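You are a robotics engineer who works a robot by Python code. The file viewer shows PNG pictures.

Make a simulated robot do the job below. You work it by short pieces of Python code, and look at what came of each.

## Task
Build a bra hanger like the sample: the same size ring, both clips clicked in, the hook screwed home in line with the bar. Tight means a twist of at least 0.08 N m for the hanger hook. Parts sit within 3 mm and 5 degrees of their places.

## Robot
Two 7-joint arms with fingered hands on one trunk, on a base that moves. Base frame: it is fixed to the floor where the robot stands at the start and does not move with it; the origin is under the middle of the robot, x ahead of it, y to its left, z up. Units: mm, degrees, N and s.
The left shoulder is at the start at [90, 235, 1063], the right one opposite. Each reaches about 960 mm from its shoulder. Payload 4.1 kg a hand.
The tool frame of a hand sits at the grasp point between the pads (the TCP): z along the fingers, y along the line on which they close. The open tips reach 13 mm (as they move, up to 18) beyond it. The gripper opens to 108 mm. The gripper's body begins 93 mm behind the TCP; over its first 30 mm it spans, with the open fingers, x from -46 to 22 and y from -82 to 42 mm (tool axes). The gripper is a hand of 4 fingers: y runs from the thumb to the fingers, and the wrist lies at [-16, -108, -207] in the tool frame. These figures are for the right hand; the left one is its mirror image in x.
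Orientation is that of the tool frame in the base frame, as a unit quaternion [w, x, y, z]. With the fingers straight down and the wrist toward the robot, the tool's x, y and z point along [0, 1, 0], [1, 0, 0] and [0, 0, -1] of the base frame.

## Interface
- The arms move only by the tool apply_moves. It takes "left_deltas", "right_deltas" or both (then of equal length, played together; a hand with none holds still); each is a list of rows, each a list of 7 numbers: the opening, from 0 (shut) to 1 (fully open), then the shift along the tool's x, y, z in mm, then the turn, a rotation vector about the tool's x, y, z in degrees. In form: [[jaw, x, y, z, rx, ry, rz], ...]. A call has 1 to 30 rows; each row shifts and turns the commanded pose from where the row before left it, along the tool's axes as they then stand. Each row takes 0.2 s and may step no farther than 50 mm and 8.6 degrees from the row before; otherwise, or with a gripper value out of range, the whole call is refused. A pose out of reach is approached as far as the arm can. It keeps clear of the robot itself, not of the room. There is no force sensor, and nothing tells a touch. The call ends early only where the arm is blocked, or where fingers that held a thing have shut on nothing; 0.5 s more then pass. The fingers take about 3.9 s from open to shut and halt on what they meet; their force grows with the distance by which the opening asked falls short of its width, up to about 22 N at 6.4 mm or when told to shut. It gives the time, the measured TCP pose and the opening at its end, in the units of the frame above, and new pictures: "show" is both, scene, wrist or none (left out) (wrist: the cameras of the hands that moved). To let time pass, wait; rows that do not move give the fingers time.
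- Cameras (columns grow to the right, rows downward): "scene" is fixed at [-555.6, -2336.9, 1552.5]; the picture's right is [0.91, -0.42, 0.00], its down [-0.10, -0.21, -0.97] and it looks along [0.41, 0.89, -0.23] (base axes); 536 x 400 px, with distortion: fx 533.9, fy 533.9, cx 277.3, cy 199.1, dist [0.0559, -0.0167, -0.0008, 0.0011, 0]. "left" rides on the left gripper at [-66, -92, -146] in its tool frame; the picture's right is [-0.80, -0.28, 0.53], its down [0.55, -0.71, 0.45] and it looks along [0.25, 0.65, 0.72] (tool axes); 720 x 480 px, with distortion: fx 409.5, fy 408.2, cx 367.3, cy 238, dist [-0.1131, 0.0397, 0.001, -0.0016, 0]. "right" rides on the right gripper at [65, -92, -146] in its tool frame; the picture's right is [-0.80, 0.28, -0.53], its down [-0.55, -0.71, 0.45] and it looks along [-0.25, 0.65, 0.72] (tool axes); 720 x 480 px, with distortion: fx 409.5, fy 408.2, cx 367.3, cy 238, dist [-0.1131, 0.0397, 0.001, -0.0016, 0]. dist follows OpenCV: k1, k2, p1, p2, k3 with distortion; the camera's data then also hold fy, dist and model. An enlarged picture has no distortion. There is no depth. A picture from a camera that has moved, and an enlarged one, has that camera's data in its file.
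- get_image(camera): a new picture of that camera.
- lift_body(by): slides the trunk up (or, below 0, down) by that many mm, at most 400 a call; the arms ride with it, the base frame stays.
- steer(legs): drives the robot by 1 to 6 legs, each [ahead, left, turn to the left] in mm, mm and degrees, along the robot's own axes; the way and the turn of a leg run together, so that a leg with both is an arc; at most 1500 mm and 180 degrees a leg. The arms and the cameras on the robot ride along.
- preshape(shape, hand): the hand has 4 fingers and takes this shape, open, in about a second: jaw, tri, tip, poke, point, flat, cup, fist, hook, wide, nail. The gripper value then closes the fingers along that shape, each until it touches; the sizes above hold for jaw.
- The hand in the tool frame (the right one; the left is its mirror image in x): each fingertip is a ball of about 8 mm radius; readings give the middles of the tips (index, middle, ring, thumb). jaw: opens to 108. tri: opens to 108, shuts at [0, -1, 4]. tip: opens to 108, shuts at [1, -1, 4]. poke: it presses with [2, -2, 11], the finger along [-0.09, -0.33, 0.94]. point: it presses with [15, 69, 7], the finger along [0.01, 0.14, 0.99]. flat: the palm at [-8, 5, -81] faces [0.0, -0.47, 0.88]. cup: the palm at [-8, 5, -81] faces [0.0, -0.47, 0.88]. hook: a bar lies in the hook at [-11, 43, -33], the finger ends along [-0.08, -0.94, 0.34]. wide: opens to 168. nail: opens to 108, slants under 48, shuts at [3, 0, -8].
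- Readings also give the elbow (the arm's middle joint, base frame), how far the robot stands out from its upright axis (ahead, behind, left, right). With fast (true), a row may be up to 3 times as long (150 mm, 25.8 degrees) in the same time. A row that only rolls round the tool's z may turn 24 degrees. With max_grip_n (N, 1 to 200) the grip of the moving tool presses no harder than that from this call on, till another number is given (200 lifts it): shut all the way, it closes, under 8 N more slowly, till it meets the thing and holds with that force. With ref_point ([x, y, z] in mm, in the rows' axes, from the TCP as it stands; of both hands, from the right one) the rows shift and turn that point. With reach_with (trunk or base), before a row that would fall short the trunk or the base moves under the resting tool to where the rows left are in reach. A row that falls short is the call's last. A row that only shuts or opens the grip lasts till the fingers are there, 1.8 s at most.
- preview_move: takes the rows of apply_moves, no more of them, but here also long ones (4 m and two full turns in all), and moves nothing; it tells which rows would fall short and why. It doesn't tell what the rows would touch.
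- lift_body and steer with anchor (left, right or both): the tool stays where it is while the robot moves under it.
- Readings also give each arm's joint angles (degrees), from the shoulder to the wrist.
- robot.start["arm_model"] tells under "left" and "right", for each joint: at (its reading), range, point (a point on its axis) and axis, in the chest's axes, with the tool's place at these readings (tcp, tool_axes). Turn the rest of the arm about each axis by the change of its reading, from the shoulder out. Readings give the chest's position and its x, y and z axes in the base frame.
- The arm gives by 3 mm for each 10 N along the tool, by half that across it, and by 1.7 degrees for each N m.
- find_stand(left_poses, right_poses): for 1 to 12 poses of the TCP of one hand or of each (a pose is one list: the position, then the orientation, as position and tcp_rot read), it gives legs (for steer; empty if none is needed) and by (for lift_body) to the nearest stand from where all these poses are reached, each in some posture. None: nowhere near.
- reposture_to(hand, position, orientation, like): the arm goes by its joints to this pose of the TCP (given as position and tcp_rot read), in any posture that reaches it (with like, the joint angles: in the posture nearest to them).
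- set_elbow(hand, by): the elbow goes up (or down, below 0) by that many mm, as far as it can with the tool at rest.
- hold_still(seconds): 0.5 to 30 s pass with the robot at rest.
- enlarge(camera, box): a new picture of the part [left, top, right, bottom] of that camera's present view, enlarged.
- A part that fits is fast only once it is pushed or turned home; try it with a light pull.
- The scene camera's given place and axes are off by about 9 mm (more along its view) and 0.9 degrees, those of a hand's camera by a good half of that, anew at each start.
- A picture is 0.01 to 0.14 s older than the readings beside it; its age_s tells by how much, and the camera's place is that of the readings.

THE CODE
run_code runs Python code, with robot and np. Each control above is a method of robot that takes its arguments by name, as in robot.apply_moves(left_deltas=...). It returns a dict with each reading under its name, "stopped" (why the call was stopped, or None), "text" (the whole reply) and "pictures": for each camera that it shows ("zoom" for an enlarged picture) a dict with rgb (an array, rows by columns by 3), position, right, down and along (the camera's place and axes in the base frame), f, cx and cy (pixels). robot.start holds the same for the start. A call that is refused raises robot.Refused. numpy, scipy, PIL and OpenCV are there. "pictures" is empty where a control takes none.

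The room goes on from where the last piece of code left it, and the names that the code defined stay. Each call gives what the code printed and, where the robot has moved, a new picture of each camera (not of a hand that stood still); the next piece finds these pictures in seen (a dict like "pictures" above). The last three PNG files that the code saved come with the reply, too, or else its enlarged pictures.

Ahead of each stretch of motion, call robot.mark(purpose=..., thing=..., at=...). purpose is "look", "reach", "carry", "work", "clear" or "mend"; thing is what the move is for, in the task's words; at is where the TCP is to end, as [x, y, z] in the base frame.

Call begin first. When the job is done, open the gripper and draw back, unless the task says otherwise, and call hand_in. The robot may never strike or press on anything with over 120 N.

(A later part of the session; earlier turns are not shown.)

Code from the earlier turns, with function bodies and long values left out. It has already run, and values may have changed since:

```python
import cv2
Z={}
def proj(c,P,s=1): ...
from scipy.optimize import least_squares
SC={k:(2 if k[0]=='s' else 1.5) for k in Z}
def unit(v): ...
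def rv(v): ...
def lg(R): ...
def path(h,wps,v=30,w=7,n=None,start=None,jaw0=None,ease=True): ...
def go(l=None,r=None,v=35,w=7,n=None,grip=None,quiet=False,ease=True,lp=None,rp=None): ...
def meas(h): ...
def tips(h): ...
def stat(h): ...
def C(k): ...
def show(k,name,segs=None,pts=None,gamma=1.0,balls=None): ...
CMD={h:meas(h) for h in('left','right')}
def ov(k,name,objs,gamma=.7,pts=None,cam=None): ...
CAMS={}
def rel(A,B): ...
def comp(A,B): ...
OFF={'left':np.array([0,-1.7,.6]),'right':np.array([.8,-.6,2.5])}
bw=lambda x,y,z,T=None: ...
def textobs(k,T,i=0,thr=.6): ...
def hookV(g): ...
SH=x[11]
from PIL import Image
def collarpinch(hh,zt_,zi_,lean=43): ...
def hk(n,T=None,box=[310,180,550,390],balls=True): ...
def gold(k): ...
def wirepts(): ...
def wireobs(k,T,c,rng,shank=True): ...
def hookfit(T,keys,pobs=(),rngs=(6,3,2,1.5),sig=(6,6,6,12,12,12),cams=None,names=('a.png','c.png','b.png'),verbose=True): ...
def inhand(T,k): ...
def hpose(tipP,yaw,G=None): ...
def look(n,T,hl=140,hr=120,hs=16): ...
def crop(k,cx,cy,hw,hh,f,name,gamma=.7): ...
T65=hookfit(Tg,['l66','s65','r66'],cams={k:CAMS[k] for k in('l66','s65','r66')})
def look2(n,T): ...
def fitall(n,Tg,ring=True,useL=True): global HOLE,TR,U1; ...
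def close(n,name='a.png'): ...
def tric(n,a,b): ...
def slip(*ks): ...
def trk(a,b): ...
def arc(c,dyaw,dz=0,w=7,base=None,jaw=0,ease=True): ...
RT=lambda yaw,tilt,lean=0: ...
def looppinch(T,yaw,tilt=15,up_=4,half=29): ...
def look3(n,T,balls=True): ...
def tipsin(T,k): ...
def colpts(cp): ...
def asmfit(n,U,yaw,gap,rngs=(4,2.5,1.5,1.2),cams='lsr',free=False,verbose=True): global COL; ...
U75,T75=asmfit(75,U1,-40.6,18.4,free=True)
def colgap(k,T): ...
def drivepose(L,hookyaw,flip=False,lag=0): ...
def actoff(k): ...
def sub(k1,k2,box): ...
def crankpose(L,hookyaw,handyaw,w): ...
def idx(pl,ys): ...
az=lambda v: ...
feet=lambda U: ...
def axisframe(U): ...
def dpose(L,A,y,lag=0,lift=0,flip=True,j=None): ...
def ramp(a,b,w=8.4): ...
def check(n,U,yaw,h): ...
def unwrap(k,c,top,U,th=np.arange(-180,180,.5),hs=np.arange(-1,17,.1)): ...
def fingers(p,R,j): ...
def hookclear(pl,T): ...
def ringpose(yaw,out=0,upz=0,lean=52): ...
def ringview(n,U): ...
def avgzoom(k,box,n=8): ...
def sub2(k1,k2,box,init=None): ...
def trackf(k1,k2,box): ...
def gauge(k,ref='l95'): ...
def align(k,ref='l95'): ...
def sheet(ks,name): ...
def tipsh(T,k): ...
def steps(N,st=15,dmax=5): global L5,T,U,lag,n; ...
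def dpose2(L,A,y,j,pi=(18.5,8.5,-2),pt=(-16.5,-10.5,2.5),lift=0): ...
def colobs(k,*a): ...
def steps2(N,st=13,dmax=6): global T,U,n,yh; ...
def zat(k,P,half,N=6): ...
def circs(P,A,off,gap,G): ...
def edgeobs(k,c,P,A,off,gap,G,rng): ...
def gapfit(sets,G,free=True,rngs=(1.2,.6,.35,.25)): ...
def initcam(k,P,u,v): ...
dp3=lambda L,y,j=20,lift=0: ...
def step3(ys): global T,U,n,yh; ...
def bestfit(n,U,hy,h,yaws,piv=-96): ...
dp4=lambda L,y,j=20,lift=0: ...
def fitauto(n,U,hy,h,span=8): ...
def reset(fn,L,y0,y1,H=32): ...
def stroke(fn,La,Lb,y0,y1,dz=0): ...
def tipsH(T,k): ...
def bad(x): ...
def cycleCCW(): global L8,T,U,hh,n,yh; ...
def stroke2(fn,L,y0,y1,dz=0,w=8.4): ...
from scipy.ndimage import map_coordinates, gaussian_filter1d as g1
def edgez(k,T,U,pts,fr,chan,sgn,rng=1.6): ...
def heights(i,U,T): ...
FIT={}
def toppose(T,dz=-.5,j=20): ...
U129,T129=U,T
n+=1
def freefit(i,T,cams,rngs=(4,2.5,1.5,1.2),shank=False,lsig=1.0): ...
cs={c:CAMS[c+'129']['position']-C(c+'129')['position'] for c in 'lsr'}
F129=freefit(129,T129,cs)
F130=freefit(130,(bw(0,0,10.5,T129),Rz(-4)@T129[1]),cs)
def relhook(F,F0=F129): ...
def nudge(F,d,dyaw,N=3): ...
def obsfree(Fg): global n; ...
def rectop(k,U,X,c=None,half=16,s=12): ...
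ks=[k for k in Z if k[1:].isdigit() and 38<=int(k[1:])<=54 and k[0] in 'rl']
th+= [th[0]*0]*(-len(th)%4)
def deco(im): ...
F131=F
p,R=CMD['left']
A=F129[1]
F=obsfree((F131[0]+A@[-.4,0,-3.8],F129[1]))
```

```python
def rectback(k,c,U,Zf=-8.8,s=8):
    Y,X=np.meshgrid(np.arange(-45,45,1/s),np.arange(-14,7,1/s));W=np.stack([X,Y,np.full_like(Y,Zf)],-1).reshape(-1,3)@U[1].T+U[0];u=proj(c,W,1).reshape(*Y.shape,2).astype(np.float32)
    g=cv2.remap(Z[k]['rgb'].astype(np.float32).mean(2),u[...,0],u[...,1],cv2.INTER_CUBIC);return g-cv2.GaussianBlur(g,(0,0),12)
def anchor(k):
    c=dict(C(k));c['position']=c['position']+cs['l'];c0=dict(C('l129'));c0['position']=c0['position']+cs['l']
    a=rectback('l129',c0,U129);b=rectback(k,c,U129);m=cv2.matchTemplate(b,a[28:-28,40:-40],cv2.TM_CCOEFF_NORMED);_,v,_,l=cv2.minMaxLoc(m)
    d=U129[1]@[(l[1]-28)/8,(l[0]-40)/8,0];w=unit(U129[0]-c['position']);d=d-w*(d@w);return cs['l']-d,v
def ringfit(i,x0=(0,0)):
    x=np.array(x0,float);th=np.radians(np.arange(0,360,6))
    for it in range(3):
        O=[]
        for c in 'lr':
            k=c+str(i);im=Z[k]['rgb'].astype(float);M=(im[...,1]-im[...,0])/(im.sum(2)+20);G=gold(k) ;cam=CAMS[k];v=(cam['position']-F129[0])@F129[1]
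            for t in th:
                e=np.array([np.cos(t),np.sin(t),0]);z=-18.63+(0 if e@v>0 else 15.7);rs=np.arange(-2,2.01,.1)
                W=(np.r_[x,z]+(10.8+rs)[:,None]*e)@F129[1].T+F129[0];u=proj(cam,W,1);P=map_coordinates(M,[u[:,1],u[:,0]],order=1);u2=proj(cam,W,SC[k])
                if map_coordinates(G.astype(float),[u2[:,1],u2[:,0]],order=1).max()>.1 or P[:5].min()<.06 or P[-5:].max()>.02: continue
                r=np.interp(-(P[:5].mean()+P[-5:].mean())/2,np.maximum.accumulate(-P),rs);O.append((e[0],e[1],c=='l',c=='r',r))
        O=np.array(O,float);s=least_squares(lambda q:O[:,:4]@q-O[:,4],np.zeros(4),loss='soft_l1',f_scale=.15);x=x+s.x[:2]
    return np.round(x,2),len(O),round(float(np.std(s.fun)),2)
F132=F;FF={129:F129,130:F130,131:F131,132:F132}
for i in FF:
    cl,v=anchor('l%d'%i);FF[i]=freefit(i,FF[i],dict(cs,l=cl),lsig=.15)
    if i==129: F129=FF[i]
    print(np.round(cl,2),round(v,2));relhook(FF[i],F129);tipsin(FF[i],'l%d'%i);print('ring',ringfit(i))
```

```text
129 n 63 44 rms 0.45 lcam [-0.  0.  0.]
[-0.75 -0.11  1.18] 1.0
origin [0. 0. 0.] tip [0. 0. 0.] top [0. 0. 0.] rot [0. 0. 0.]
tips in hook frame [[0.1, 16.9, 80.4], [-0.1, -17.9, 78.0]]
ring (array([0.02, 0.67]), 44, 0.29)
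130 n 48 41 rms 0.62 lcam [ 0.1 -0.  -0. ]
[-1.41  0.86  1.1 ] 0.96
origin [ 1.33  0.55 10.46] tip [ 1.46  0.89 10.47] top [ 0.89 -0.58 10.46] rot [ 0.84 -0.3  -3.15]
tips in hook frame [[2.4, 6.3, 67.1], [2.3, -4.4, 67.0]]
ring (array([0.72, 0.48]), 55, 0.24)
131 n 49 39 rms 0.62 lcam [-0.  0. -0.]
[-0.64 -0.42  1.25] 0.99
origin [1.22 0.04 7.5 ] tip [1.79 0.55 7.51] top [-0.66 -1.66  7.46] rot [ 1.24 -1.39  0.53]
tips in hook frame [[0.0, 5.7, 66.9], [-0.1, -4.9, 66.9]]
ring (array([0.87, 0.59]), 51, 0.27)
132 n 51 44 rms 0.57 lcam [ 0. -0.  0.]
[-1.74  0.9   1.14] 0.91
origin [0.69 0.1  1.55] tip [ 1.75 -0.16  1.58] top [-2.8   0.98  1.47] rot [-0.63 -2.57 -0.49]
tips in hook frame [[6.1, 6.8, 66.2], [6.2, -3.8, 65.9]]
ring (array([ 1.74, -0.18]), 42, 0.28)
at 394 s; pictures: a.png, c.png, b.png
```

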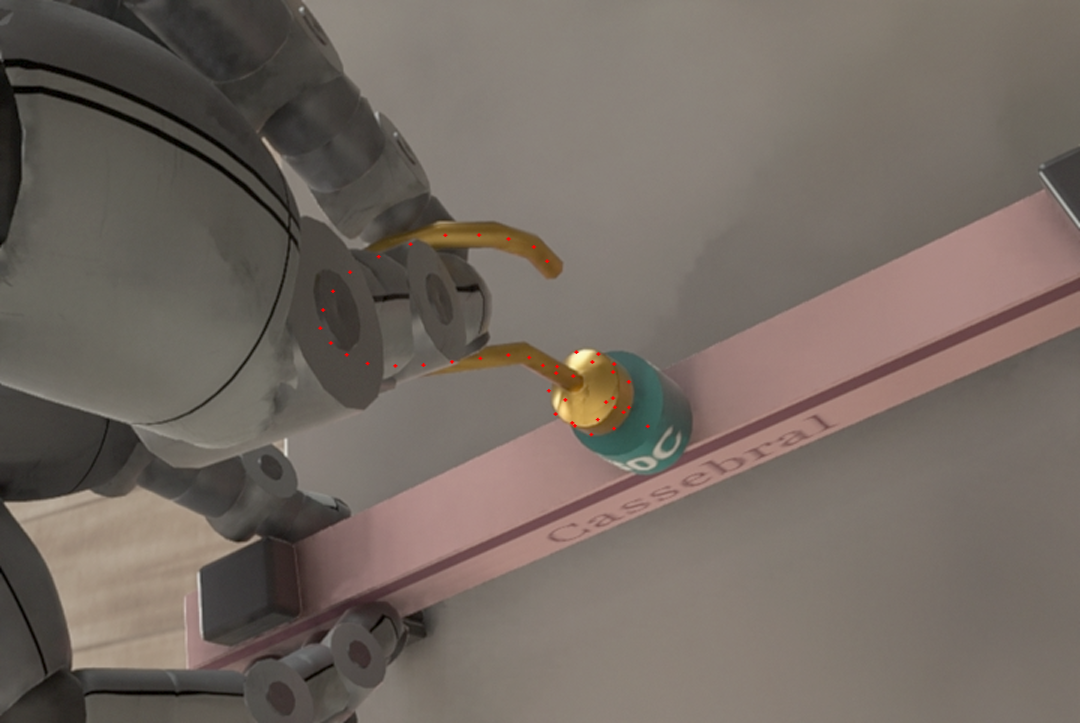

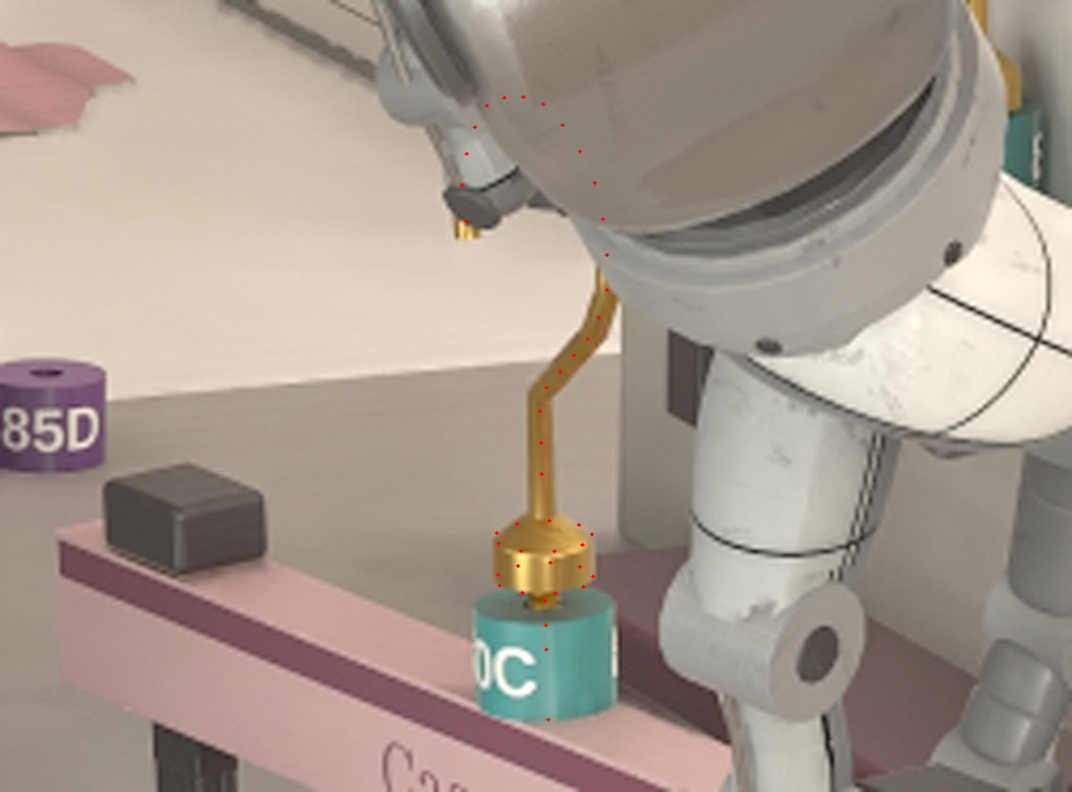

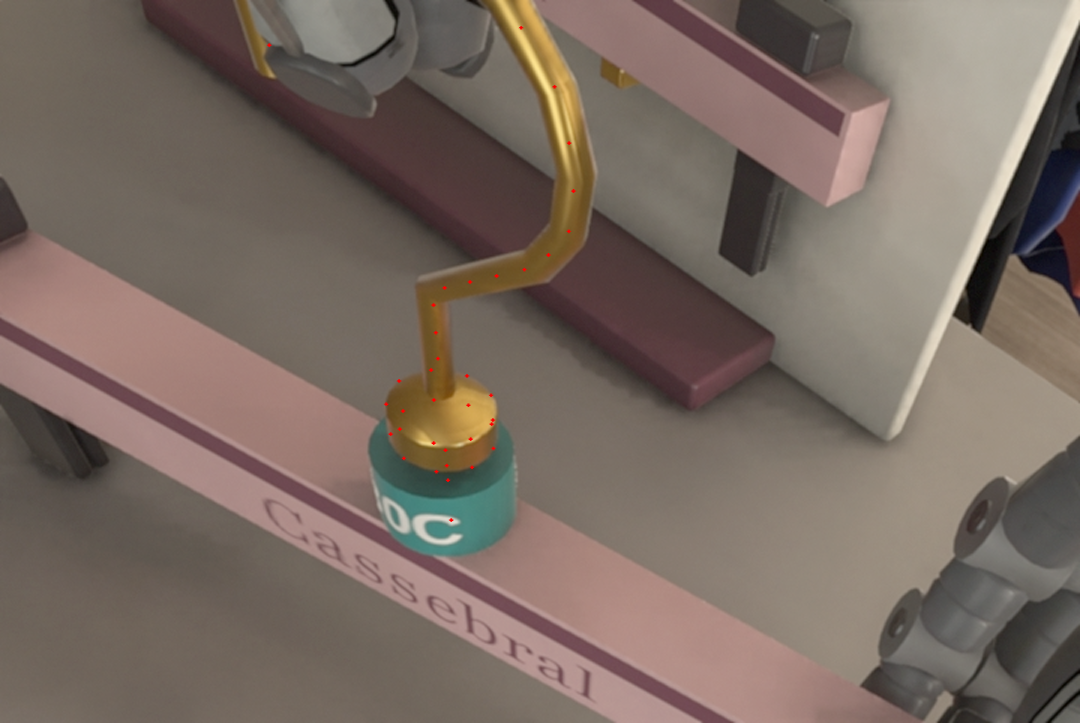

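```python
P=np.array([[0,0,-z] for z in (0,10,15,20,SH)])
a=ov('r65',None,[],pts=P@T65[1].T+T65[0],cam=CAMS.get('r65'));b=ov('s65',None,[],pts=P@T65[1].T+T65[0],cam=CAMS.get('s65'))
Image.fromarray(a).save('a.png');Image.fromarray(b).save('b.png');show('r47','c.png',gamma=.6)
```

```text
at 394 s; pictures: a.png, b.png, c.png
```

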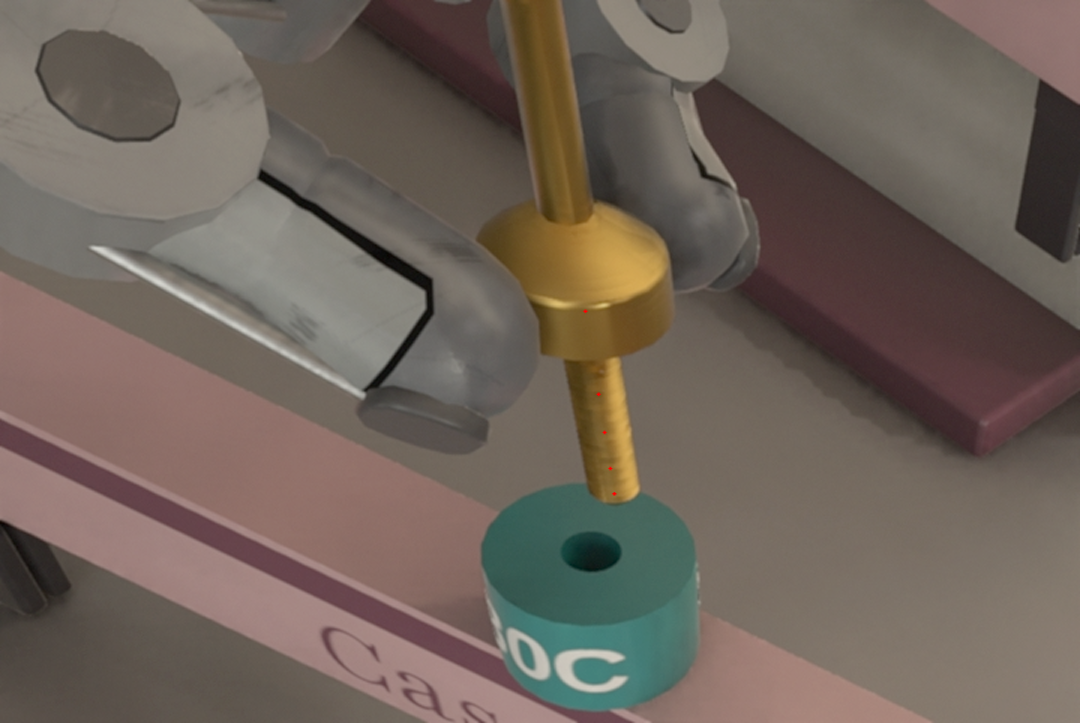

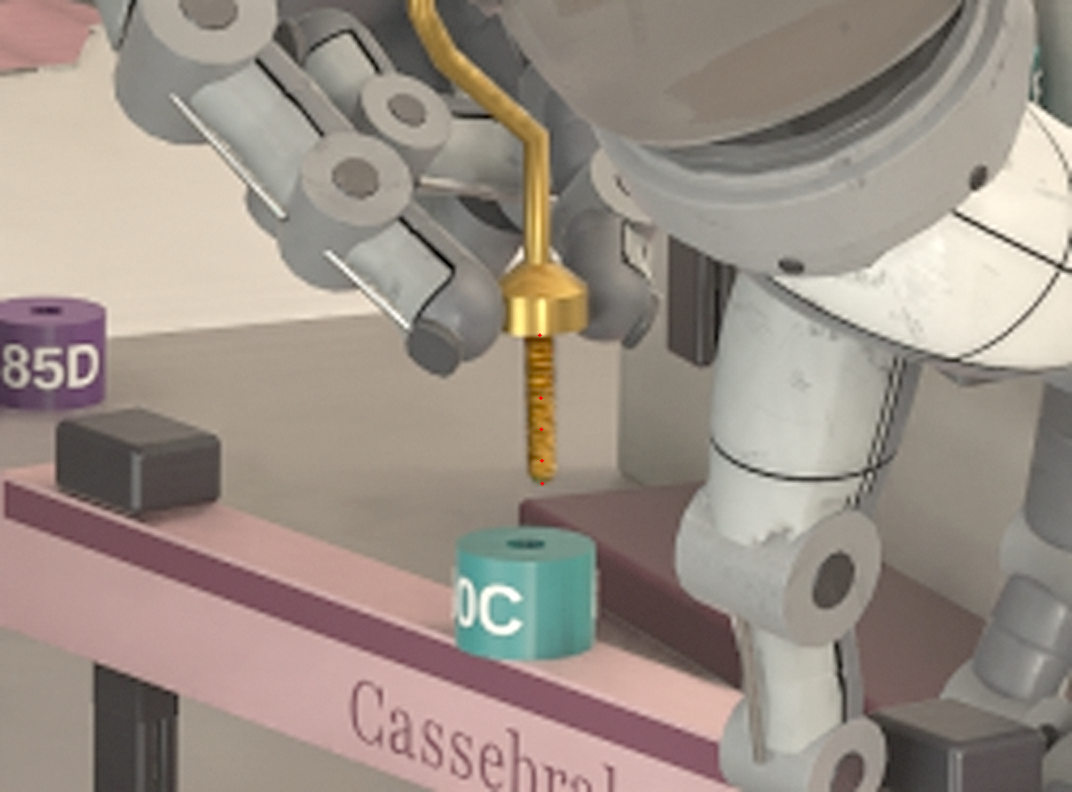

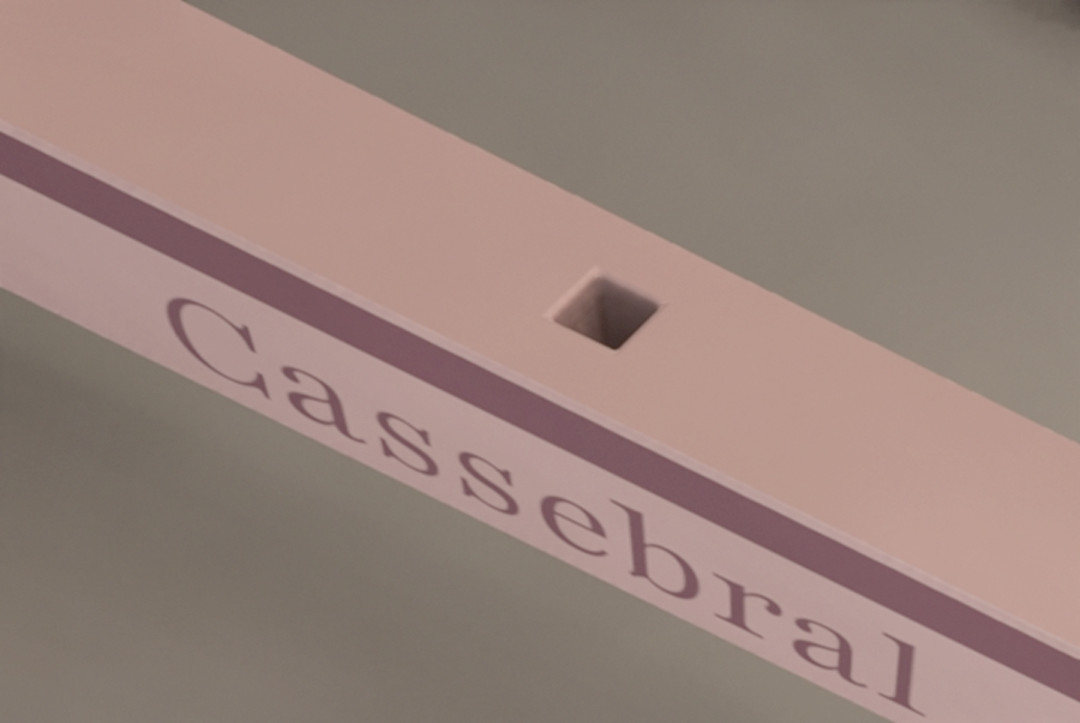

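```python
from scipy.spatial import ConvexHull
def ringfull(i,cams='lrs'):
    x=np.zeros(6);th=np.radians(np.arange(0,360,5));E=np.stack([np.cos(th),np.sin(th),0*th],1)
    def pts(x):
        r=10.8+x[5];X=np.concatenate([r*E+[0,0,-7.85],r*E+[0,0,7.85]]);return (X@rv([x[3],x[4],0]).T+x[:3]+[0,0,-18.63+7.85])@F129[1].T+F129[0]
    for it in range(4):
        O=[]
        for c in cams:
            k=c+str(i);im=Z[k]['rgb'].astype(float);M=(im[...,1]-im[...,0]);G=gold(k).astype(float);cam=CAMS[k];u=proj(cam,pts(x),1);ppm=cam['f']/((F129[0]-cam['position'])@cam['along']);H=ConvexHull(u).vertices
            for a,b in zip(H,np.roll(H,-1)):
                d=u[b]-u[a];Ln=np.linalg.norm(d);nn=np.array([d[1],-d[0]])/Ln;m=max(1,int(Ln/ppm))
                for f in (np.arange(m)+.5)/m:
                    rs=np.arange(-2,2.01,.1)*ppm;q=u[a]+f*d+rs[:,None]*nn;P=map_coordinates(M,[q[:,1],q[:,0]],order=1)
                    if map_coordinates(G,[q[:,1]*SC[k],q[:,0]*SC[k]],order=1).max()>.1 or P[:6].min()<15 or P[-5:].max()>5 or np.ptp(P[:8])>.35*P[0]: continue
                    r=np.interp(-(P[:6].mean()+P[-5:].mean())/2,np.maximum.accumulate(-P),rs);O.append((k,a,b,f,nn,u[a]+f*d+r*nn,ppm))
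        def fn(x):
            uu={c+str(i):proj(CAMS[c+str(i)],pts(x),1) for c in cams};return np.array([((1-f)*uu[k][a]+f*uu[k][b]-q)@nn/ppm for k,a,b,f,nn,q,ppm in O])
        s=least_squares(fn,x,loss='soft_l1',f_scale=.1);x=s.x
    return np.round(x,2),[sum(o[0][0]==c for o in O) for c in cams],round(float(np.std(s.fun)),2)
for i in FF: print(i,ringfull(i))
```

```text
129 (array([ 0.28,  0.46, -0.54, -0.48, -0.98,  0.03]), [18, 45, 64], 0.16)
130 (array([ 0.97,  0.43, -0.44, -0.65, -1.49,  0.07]), [23, 58, 85], 0.19)
131 (array([ 1.05,  0.61, -0.38, -0.73, -1.73,  0.06]), [20, 55, 85], 0.2)
132 (array([ 1.95, -0.31, -0.42, -1.01, -1.46,  0.01]), [22, 46, 65], 0.2)
at 394 s; pictures: none, as the robot has not moved
```

```python
def plane(k,c,U,which,s=10):
    if which=='front':
        Y,X=np.meshgrid(np.arange(-45,45,1/s),np.arange(-15,15,1/s));W=np.stack([X,Y,np.full_like(Y,8.8)],-1)
    else:
        Y,Zz=np.meshgrid(np.arange(-45,45,1/s),np.arange(-15,15,1/s));W=np.stack([np.full_like(Y,12.8),Y,Zz],-1)
    u=proj(c,W.reshape(-1,3)@U[1].T+U[0],1).reshape(*Y.shape,2).astype(np.float32)
    im=(255*(cv2.remap(Z[k]['rgb'],u[...,0],u[...,1],cv2.INTER_CUBIC)/255.)**.7).astype(np.uint8)
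    for y in range(-40,41,10): cv2.line(im,(450+y*s,0),(450+y*s,300),(0,255,0),1)
    cv2.line(im,(0,150),(900,150),(0,255,0),1);return im
def camreg(k,U,c):
    O=textobs(k,U);w=unit(U[0]-c['position']);e1=unit(np.cross(w,[0,0,1]));e2=np.cross(w,e1)
    mk=lambda x:dict(c,position=c['position']+x[0]*e1+x[1]*e2)
    s=least_squares(lambda x:np.concatenate([proj(mk(x),bw(*X_,U),SC[k])[0]-[u,v] for _,k_,X_,u,v in O]),[0,0]);print(np.round(s.x,2),np.round(s.fun,1));return mk(s.x)
c47=camreg('r47',U75,C('r47'));c129=camreg('r129',U129,CAMS['r129'])
Image.fromarray(np.vstack([plane('r47',c47,U75,'front'),plane('r129',c129,U129,'front'),plane('r47',c47,U75,'top'),plane('r129',c129,U129,'top')])).save('a.png')
print((bw(0,0,-18.63,F129)-U129[0])@U129[1])
```

```text
r47 [18, 0, -18]; [-0.74  1.18] [-2.4  1.4  0.6  0.2  2.  -1.7]
r129 [18, 0, -18]; [0.13 0.03] [ 0.3  0.6  0.2 -0.  -0.6 -0.5]
[12.792 -0.088 -0.103]
at 394 s; pictures: a.png
```

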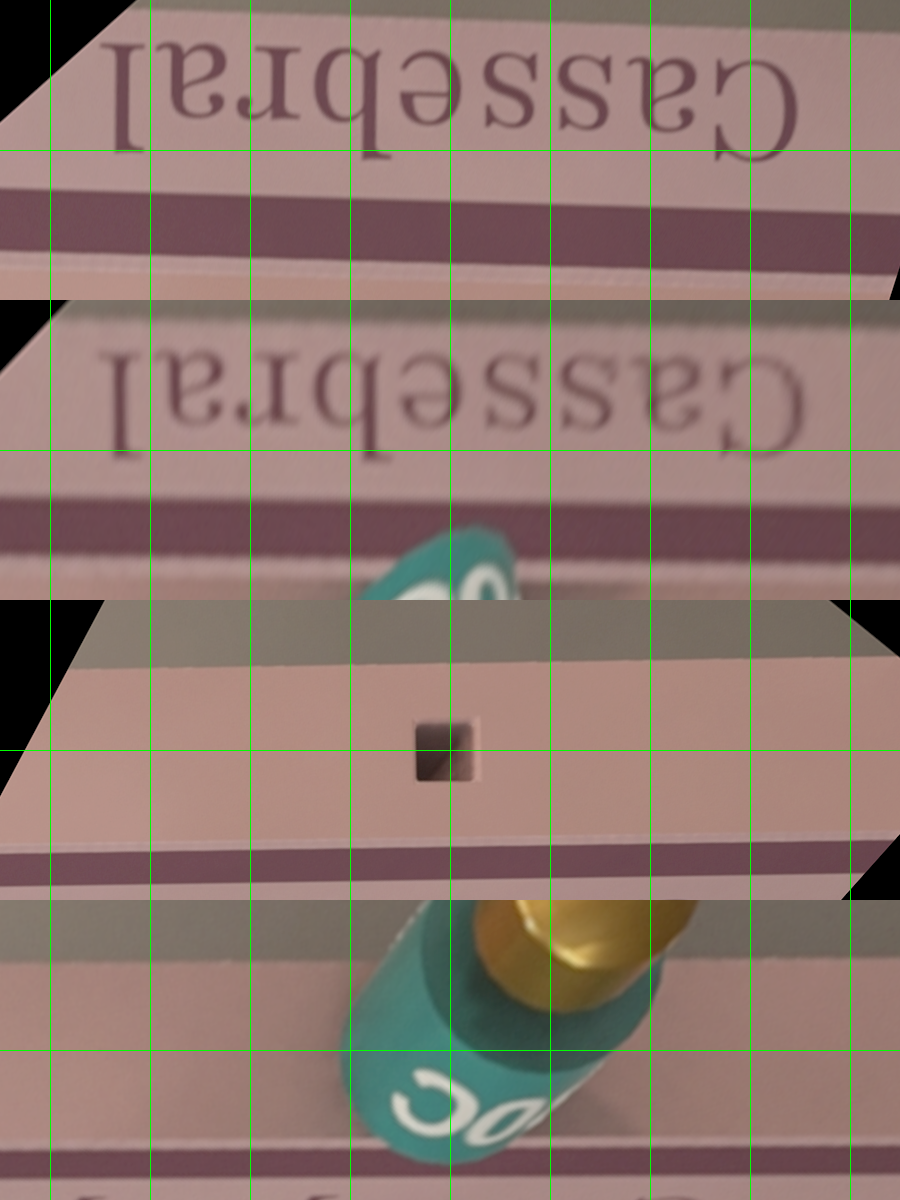

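```python
def obsfree(Fg):
    global n
    look3(n,T129);F=freefit(n,Fg,cs);relhook(F,F129);tipsin(F,'l%d'%n);FF[n]=F;print('ring',ringfull(n)[0][:5]-[.28,0,-.5,-.6,-1.3]);n+=1;return F
p,R=CMD['left'];A=F129[1]
x=go(lp=[(p+A@d,R,0) for d in np.array([[-2,-.5,.1],[-5.5,-1.2,.3],[-8.5,-2,.6],[-8.8,-2.2,1.8],[-8.8,-2.5,3.2]])])
F=obsfree((F129[0]+A@[-.3,0,4],A@rv([.7,-5,0])))
```

```text
t 395.1 left pos [550.9 -70.5 957.8] err [-0.597  0.685 -1.259] rot err [0.02, -0.23, -0.34] w 0.0 
  q [103.7, 21.7, -105.7, 59.1, -27.3, 91.7, 55.7] elbow [466.1, 206.8, 1223.4] chest [5.4, -2.0, 1119.3] 
  tips [[-2.7, 6.3, 3.4], [9.4, -4.2, -58.1], [27.1, -6.1, -66.0], [-2.3, -5.9, 3.4]]
133 n 60 43 rms 0.68 lcam [-0.2  1.1  0.4]
origin [-1.31 -0.84  2.94] tip [-0.67 -0.73  2.95] top [-3.43 -1.21  2.91] rot [ 0.28 -1.56 -0.91]
tips in hook frame [[-1.9, 7.2, 69.2], [-1.4, -4.9, 68.4]]
ring [-1.79  0.27  3.01  0.29 -3.04]
at 395 s; pictures: scene, left, a.png, c.png, b.png
```

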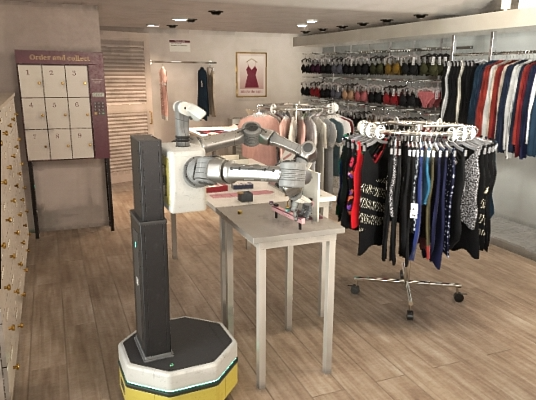

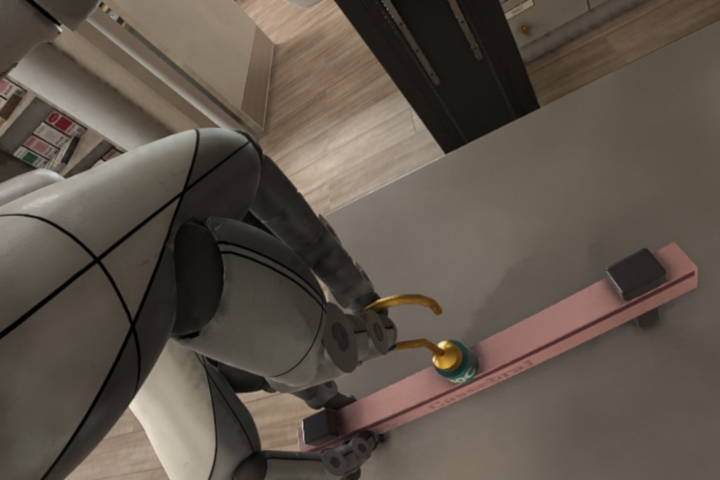

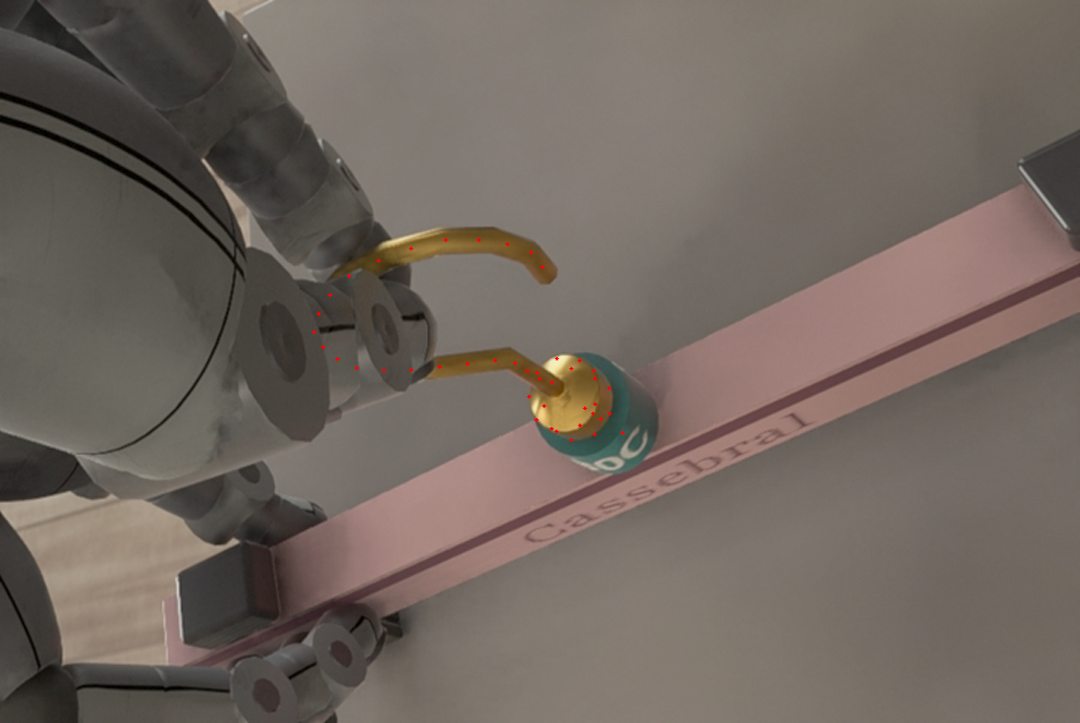

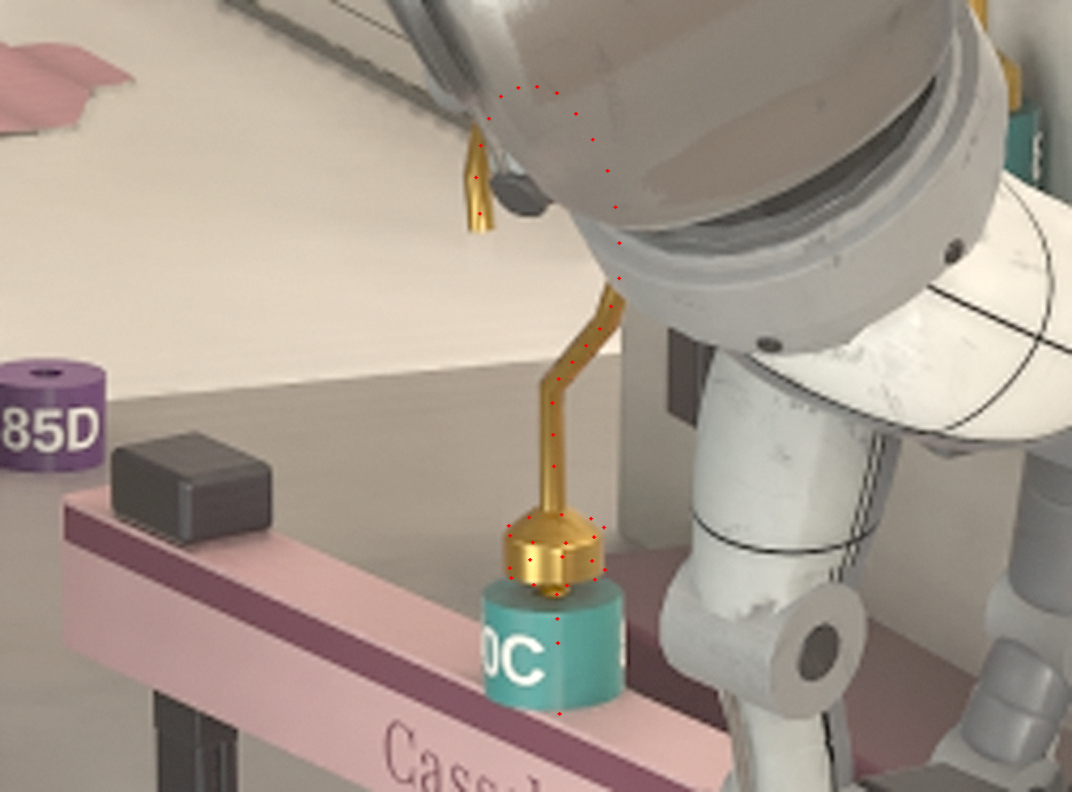

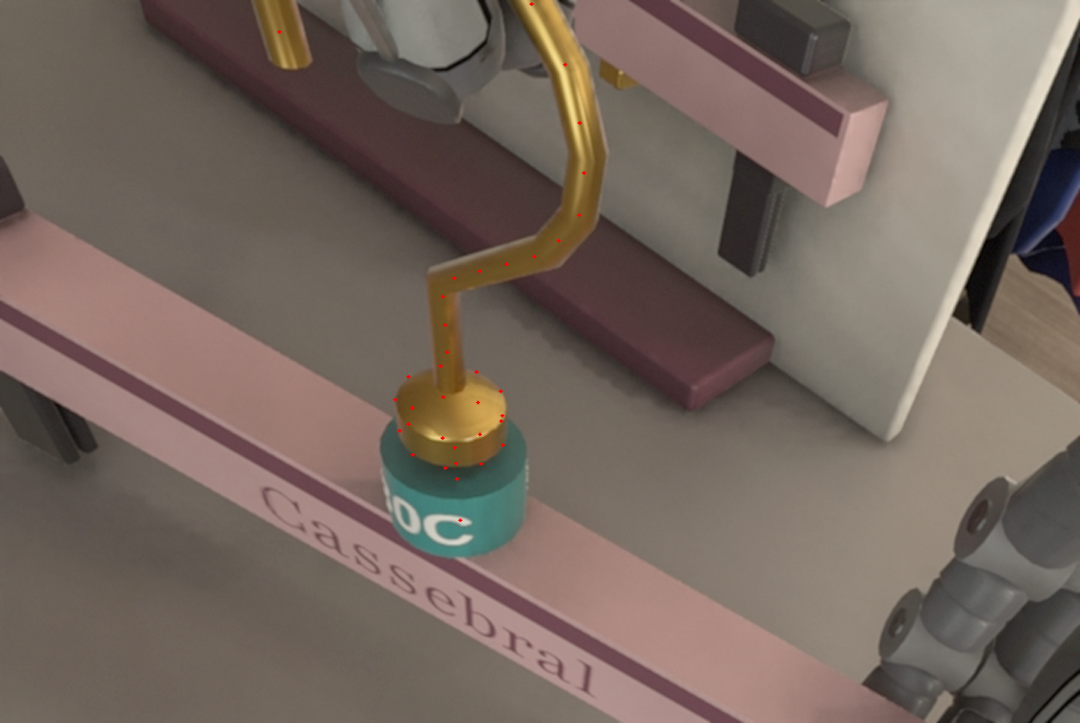

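```python
Ug=comp(F,rel(F129,U129)) if False else (F[0]+F[1]@F129[1].T@(U129[0]-F129[0]),F[1]@F129[1].T@U129[1])
U133,T133=asmfit(133,Ug,96.6,18.7,rngs=(2.5,1.5,1.2));print(heights(133,U133,T133))
L8=bw(0,0,57.8,T129);AX=rv([0,-3.3,0]);OFF['left']=np.array([-0.8,1.2,0.3])
p,R=CMD['left'];ty=az(tips('left')[0]-tips('left')[3]);print('tip yaw',ty)
# CW drive pose dp3: tip yaw = y+33.5
pa=(p+A@[1,1,-4.5],R,0);pb=dp3(L8,ty-33.5,lift=2);print(pb[0]-p,lg(pb[1]@R.T))
pl=[(p+A@[.4,.5,-2],R,0),pa]+path('left',[pb],start=pa[:2],jaw0=0,n=4)+[dp3(L8,y) for y in ramp(ty-33.5,110)]
print(hookclear(pl,T129))
robot.mark(purpose='work',thing='hanger hook: screw it home in line with the bar',at=pl[-1][0].tolist())
x=go(lp=pl,grip=20);yh=110
if bad(x): CMD['left']=meas('left')
look3(n,T129);U,T=fitauto(n,U129,97,18.7);FIT[n]=(U,T);print(heights(n,U,T));n+=1
```

```text
133 bar [554.6 -62.3 855.7] yaw 97.5 up [-0.04  -0.026  0.999] | hook yaw 96.8 rel -0.7 (sd 0.8) height 18.86 (sd 0.22) loop c [551.1 -64.7 945.1] n 60 43 5 rms 0.66 cam [-1.1  1.1  0.4  0.1 -0.1 -0.  -0.2 -0.2  0.9]
[19.63 20.12]
tip yaw -170.68431956695414
[ -2.267   9.199 -11.562] [ 1.046 -8.037 -0.063]
[(0, 'itip'), (2, 'itip'), (4, 't1'), (7, 't1'), (10, 't1'), (11, 't1'), (11, 't1'), (10, 't1'), (9, 't1'), (6, 'ttip'), (4, 'ttip'), (2, 't1'), (-1, 'ttip'), (-3, 'ttip'), (-6, 'ttip'), (-7, 'ttip'), (-7, 'ttip'), (-6, 'itip'), (-5, 'itip'), (-3, 'itip'), (0, 'itip'), (2, 'itip'), (5, 'itip'), (7, 'itip'), (9, 'itip'), (11, 't1'), (12, 'midD'), (12, 'midD'), (11, 'midD'), (10, 't1'), (8, 't1'), (6, 't1'), (4, 't1'), (1, 'ttip'), (-1, 't1'), (-4, 'ttip'), (-6, 'ttip'), (-8, 'ttip'), (-7, 'ttip'), (-6, 'itip'), (-5, 'itip'), (-2, 'itip'), (0, 'itip'), (3, 'itip'), (4, 'itip')]
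time_s: 403.9
left_position: [549.8, -60.8, 944.4]
left_tcp_rot: [0.029, 0.008, 0.999, -0.032]
left_width: 20.1
left_shape: tip
left_fingertips: [[-0.2, 17.7, 4.4], [9.5, -3.6, -49.8], [26.8, -7.9, -60.7], [1.2, -19.4, 2.7]]
left_joint angles: [131.1, 10.8, -115.3, 94.3, 127.6, -79.4, 173.3]
left_elbow: [377.4, 88.2, 1358.1]
left hand out of reach, approached as far as the arm can: row 9 (row 9: the arm would meet the robot's body; short by 1.0 mm and 8.0 degrees)
right_position: [567.2, -155.3, 852.4]
right_tcp_rot: [-0.088, 0.622, 0.772, 0.092]
right_width: 13.8
right_shape: jaw
right_fingertips: [[9.8, 13.2, 3.1], [-9.7, 12.4, 2.8], [-27.3, 10.0, -2.1], [0.3, -17.5, 3.1]]
right_joint angles: [72.8, 70.7, -78.2, 116.3, -121.0, 44.5, -111.8]
right_elbow: [331.5, -531.7, 1150.2]
left joints allow a turn about the tool's z of: [360.0, 0.0]
trunk travel left (down, up): [-625.0, 315.0]
robot x, y, heading: [1.8, 0.3, 0.1]
stands out: [627.0, 289.0, 310.0, 610.0]
chest position: [5.2, -2.4, 1118.1]
chest axes: [[1.0, 0.0, -0.0041], [0.0, 1.0, 0.002], [0.0041, -0.002, 1.0]]
t 403.9 left pos [549.8 -60.8 944.4] err [-0.863  1.162 -1.176] rot err [3.42, -0.13, -56.32] w 20.1 
  q [131.1, 10.8, -115.3, 94.3, 127.6, -79.4, 173.3] elbow [377.4, 88.2, 1358.1] chest [5.2, -2.4, 1118.1] 
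  tips [[-0.2, 17.7, 4.4], [9.5, -3.6, -49.8], [26.8, -7.9, -60.7], [1.2, -19.4, 2.7]]
134 bar [554.1 -62.4 853.3] yaw 97.8 up [0.082 0.016 0.997] | hook yaw 89.0 rel -8.7 (sd 0.9) height 18.92 (sd 0.22) loop c [561.5 -61.  942.6] n 33 37 5 rms 0.45 cam [-0.1  1.4  0.6  0.  -0.1 -0.2 -0.3 -0.2  0.8]
tips in hook frame [[18.8, 11.1, 54.2], [-18.2, 12.9, 57.4]]
actual-cmd [-0.1  1.4  0.6] gap measure 20.17 (array([535.6,  42.6, 803.2]), array([ 564.5, -169. ,  804.2]))
yaw err L 0.00 R 0.01 w 20.1
[19.08 18.8 ]
at 404 s; pictures: scene, left, a.png, c.png, b.png
```

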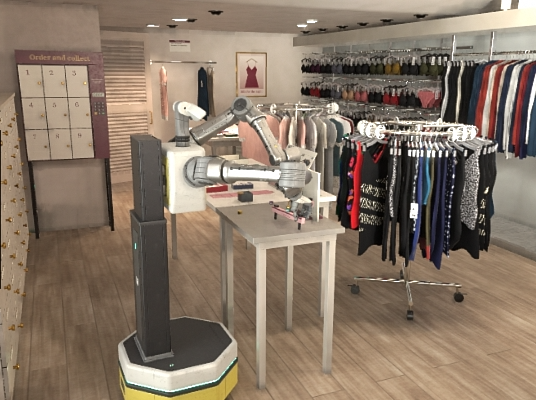

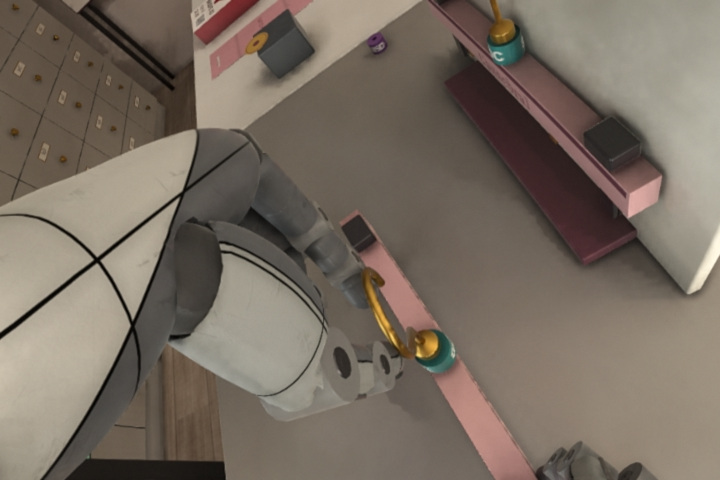

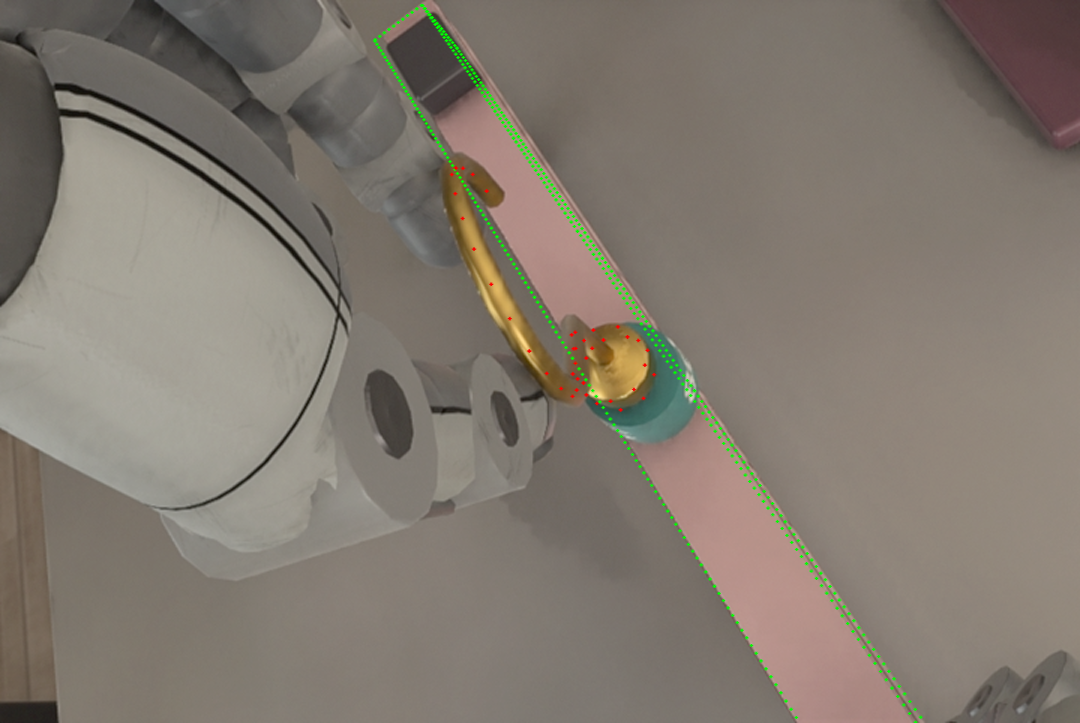

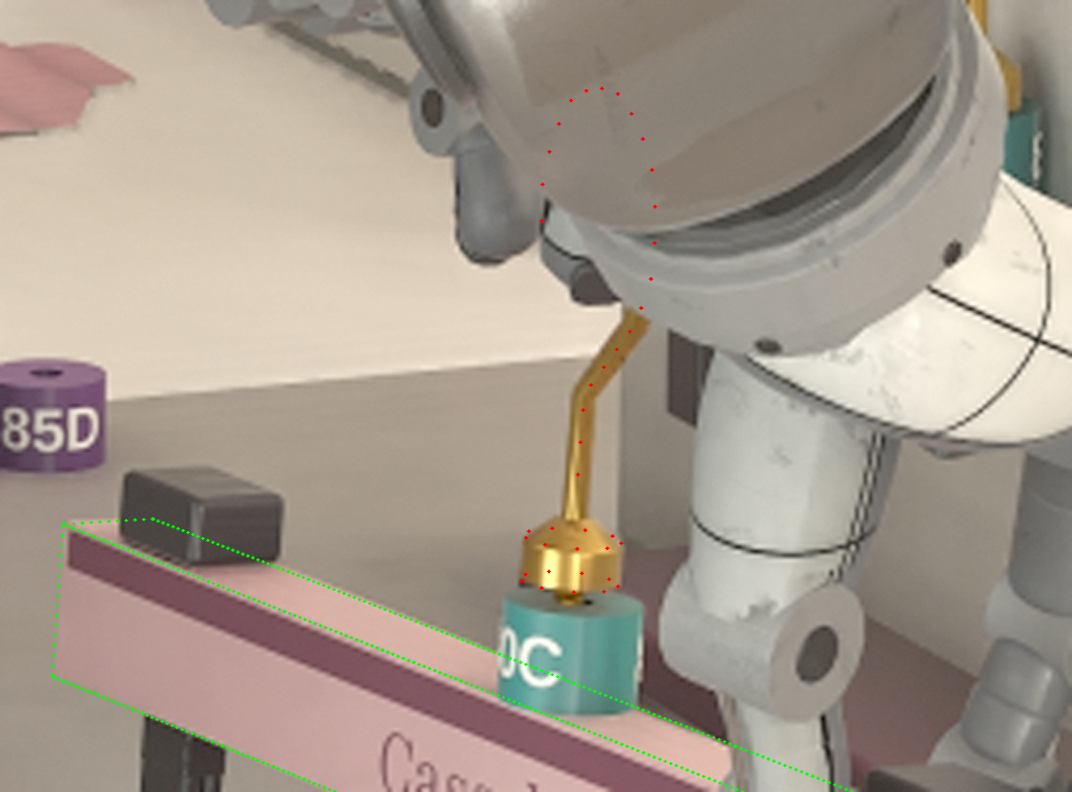

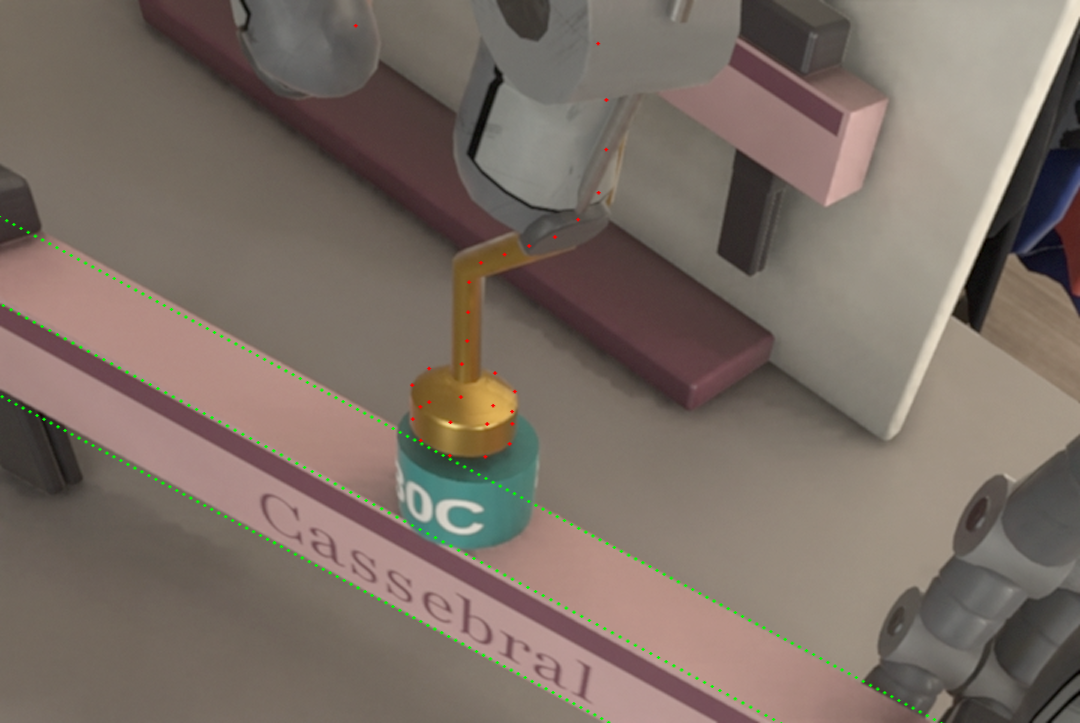

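```python
p,R=CMD['left']
robot.mark(purpose='mend',thing='hanger hook: take the fingertips off the loop',at=(p+[-9,-1,34]).tolist())
pl=[(p+d,R,20/108) for d in np.array([[-2,0,0],[-6,-.5,0],[-10,-1,2],[-12,-1,10],[-12,-1,22],[-11,-1,31],[-9,-1,34]])]
x=go(lp=pl)
look3(n,T129);U,T=fitauto(n,(U129[0]+[-2,0,0],rv([0,3,0])@U129[1]),90,18.7);FIT[n]=(U,T);print(heights(n,U,T));n+=1
print('right tips in bar',np.round((tips('right')+CAMS['r%d'%(n-1)]['position']-C('r%d'%(n-1))['position']-U[0])@U[1],1));stat('right')
```

```text
time_s: 405.0
left_position: [548.3, -61.4, 944.6]
left_tcp_rot: [0.029, 0.008, 0.999, -0.032]
left_width: 20.1
left_shape: tip
left_fingertips: [[-0.2, 17.7, 4.4], [9.5, -3.6, -49.8], [26.8, -7.9, -60.7], [1.2, -19.4, 2.7]]
left_joint angles: [132.0, 10.3, -115.9, 94.7, 128.5, -78.5, 173.1]
left_elbow: [375.8, 86.8, 1363.7]
left hand out of reach, approached as far as the arm can: row 3 (row 3: the arm would meet the robot's body; short by 4.0 mm and 0.0 degrees)
right_position: [567.2, -155.2, 852.2]
right_tcp_rot: [-0.088, 0.622, 0.773, 0.092]
right_width: 13.7
right_shape: jaw
right_fingertips: [[9.8, 13.2, 3.1], [-9.7, 12.4, 2.8], [-27.3, 10.0, -2.1], [0.3, -17.5, 3.1]]
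right_joint angles: [72.7, 70.7, -78.2, 116.3, -121.1, 44.5, -111.7]
right_elbow: [331.5, -531.7, 1150.2]
left joints allow a turn about the tool's z of: [360.0, 0.0]
trunk travel left (down, up): [-625.0, 315.0]
robot x, y, heading: [1.8, 0.3, 0.1]
stands out: [627.0, 289.0, 310.0, 610.0]
chest position: [5.2, -1.5, 1117.5]
chest axes: [[1.0, 0.0, -0.0042], [0.0, 1.0, 0.002], [0.0042, -0.002, 1.0]]
t 405.0 left pos [548.3 -61.4 944.6] err [  7.5   0.4 -33.8] rot err [0.0, 0.0, 0.0] w 20.1 
  q [132.0, 10.3, -115.9, 94.7, 128.5, -78.5, 173.1] elbow [375.8, 86.8, 1363.7] chest [5.2, -1.5, 1117.5] 
  tips [[-0.2, 17.7, 4.4], [9.5, -3.6, -49.8], [26.8, -7.9, -60.7], [1.2, -19.4, 2.7]]
135 bar [553.1 -62.4 853.4] yaw 98.1 up [0.061 0.013 0.998] | hook yaw 89.5 rel -8.6 (sd 0.9) height 18.90 (sd 0.23) loop c [558.5 -61.3 942.7] n 37 41 5 rms 0.44 cam [ 1.1  0.6  0.2 -0.1  0.  -0.1  0.1 -0.8  0.4]
tips in hook frame [[17.8, 8.3, 54.1], [-19.1, 10.4, 57.5]]
actual-cmd [  8.6   1.  -33.6] gap measure 20.15 (array([535.1,  42.7, 803.2]), array([ 565.1, -168.8,  804.1]))
yaw err L 0.00 R 0.08 w 20.1
[19.37 18.78]
right tips in bar [[  -0.4  -83.5  -13.4]
 [  -5.1 -102.4  -14.4]
 [  -5.  -120.8  -13.2]
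 [  -5.7  -94.8   16.2]]
t 405.0 right pos [ 567.2 -155.2  852.2] err [-2.006 -0.287  0.55 ] rot err [-0.02, 0.33, 0.08] w 13.7 
  q [72.7, 70.7, -78.2, 116.3, -121.1, 44.5, -111.7] elbow [331.5, -531.7, 1150.2] chest [5.2, -1.5, 1117.5] 
  tips [[9.8, 13.2, 3.1], [-9.7, 12.4, 2.8], [-27.3, 10.0, -2.1], [0.3, -17.5, 3.1]]
at 405 s; pictures: scene, left, a.png, c.png, b.png
```

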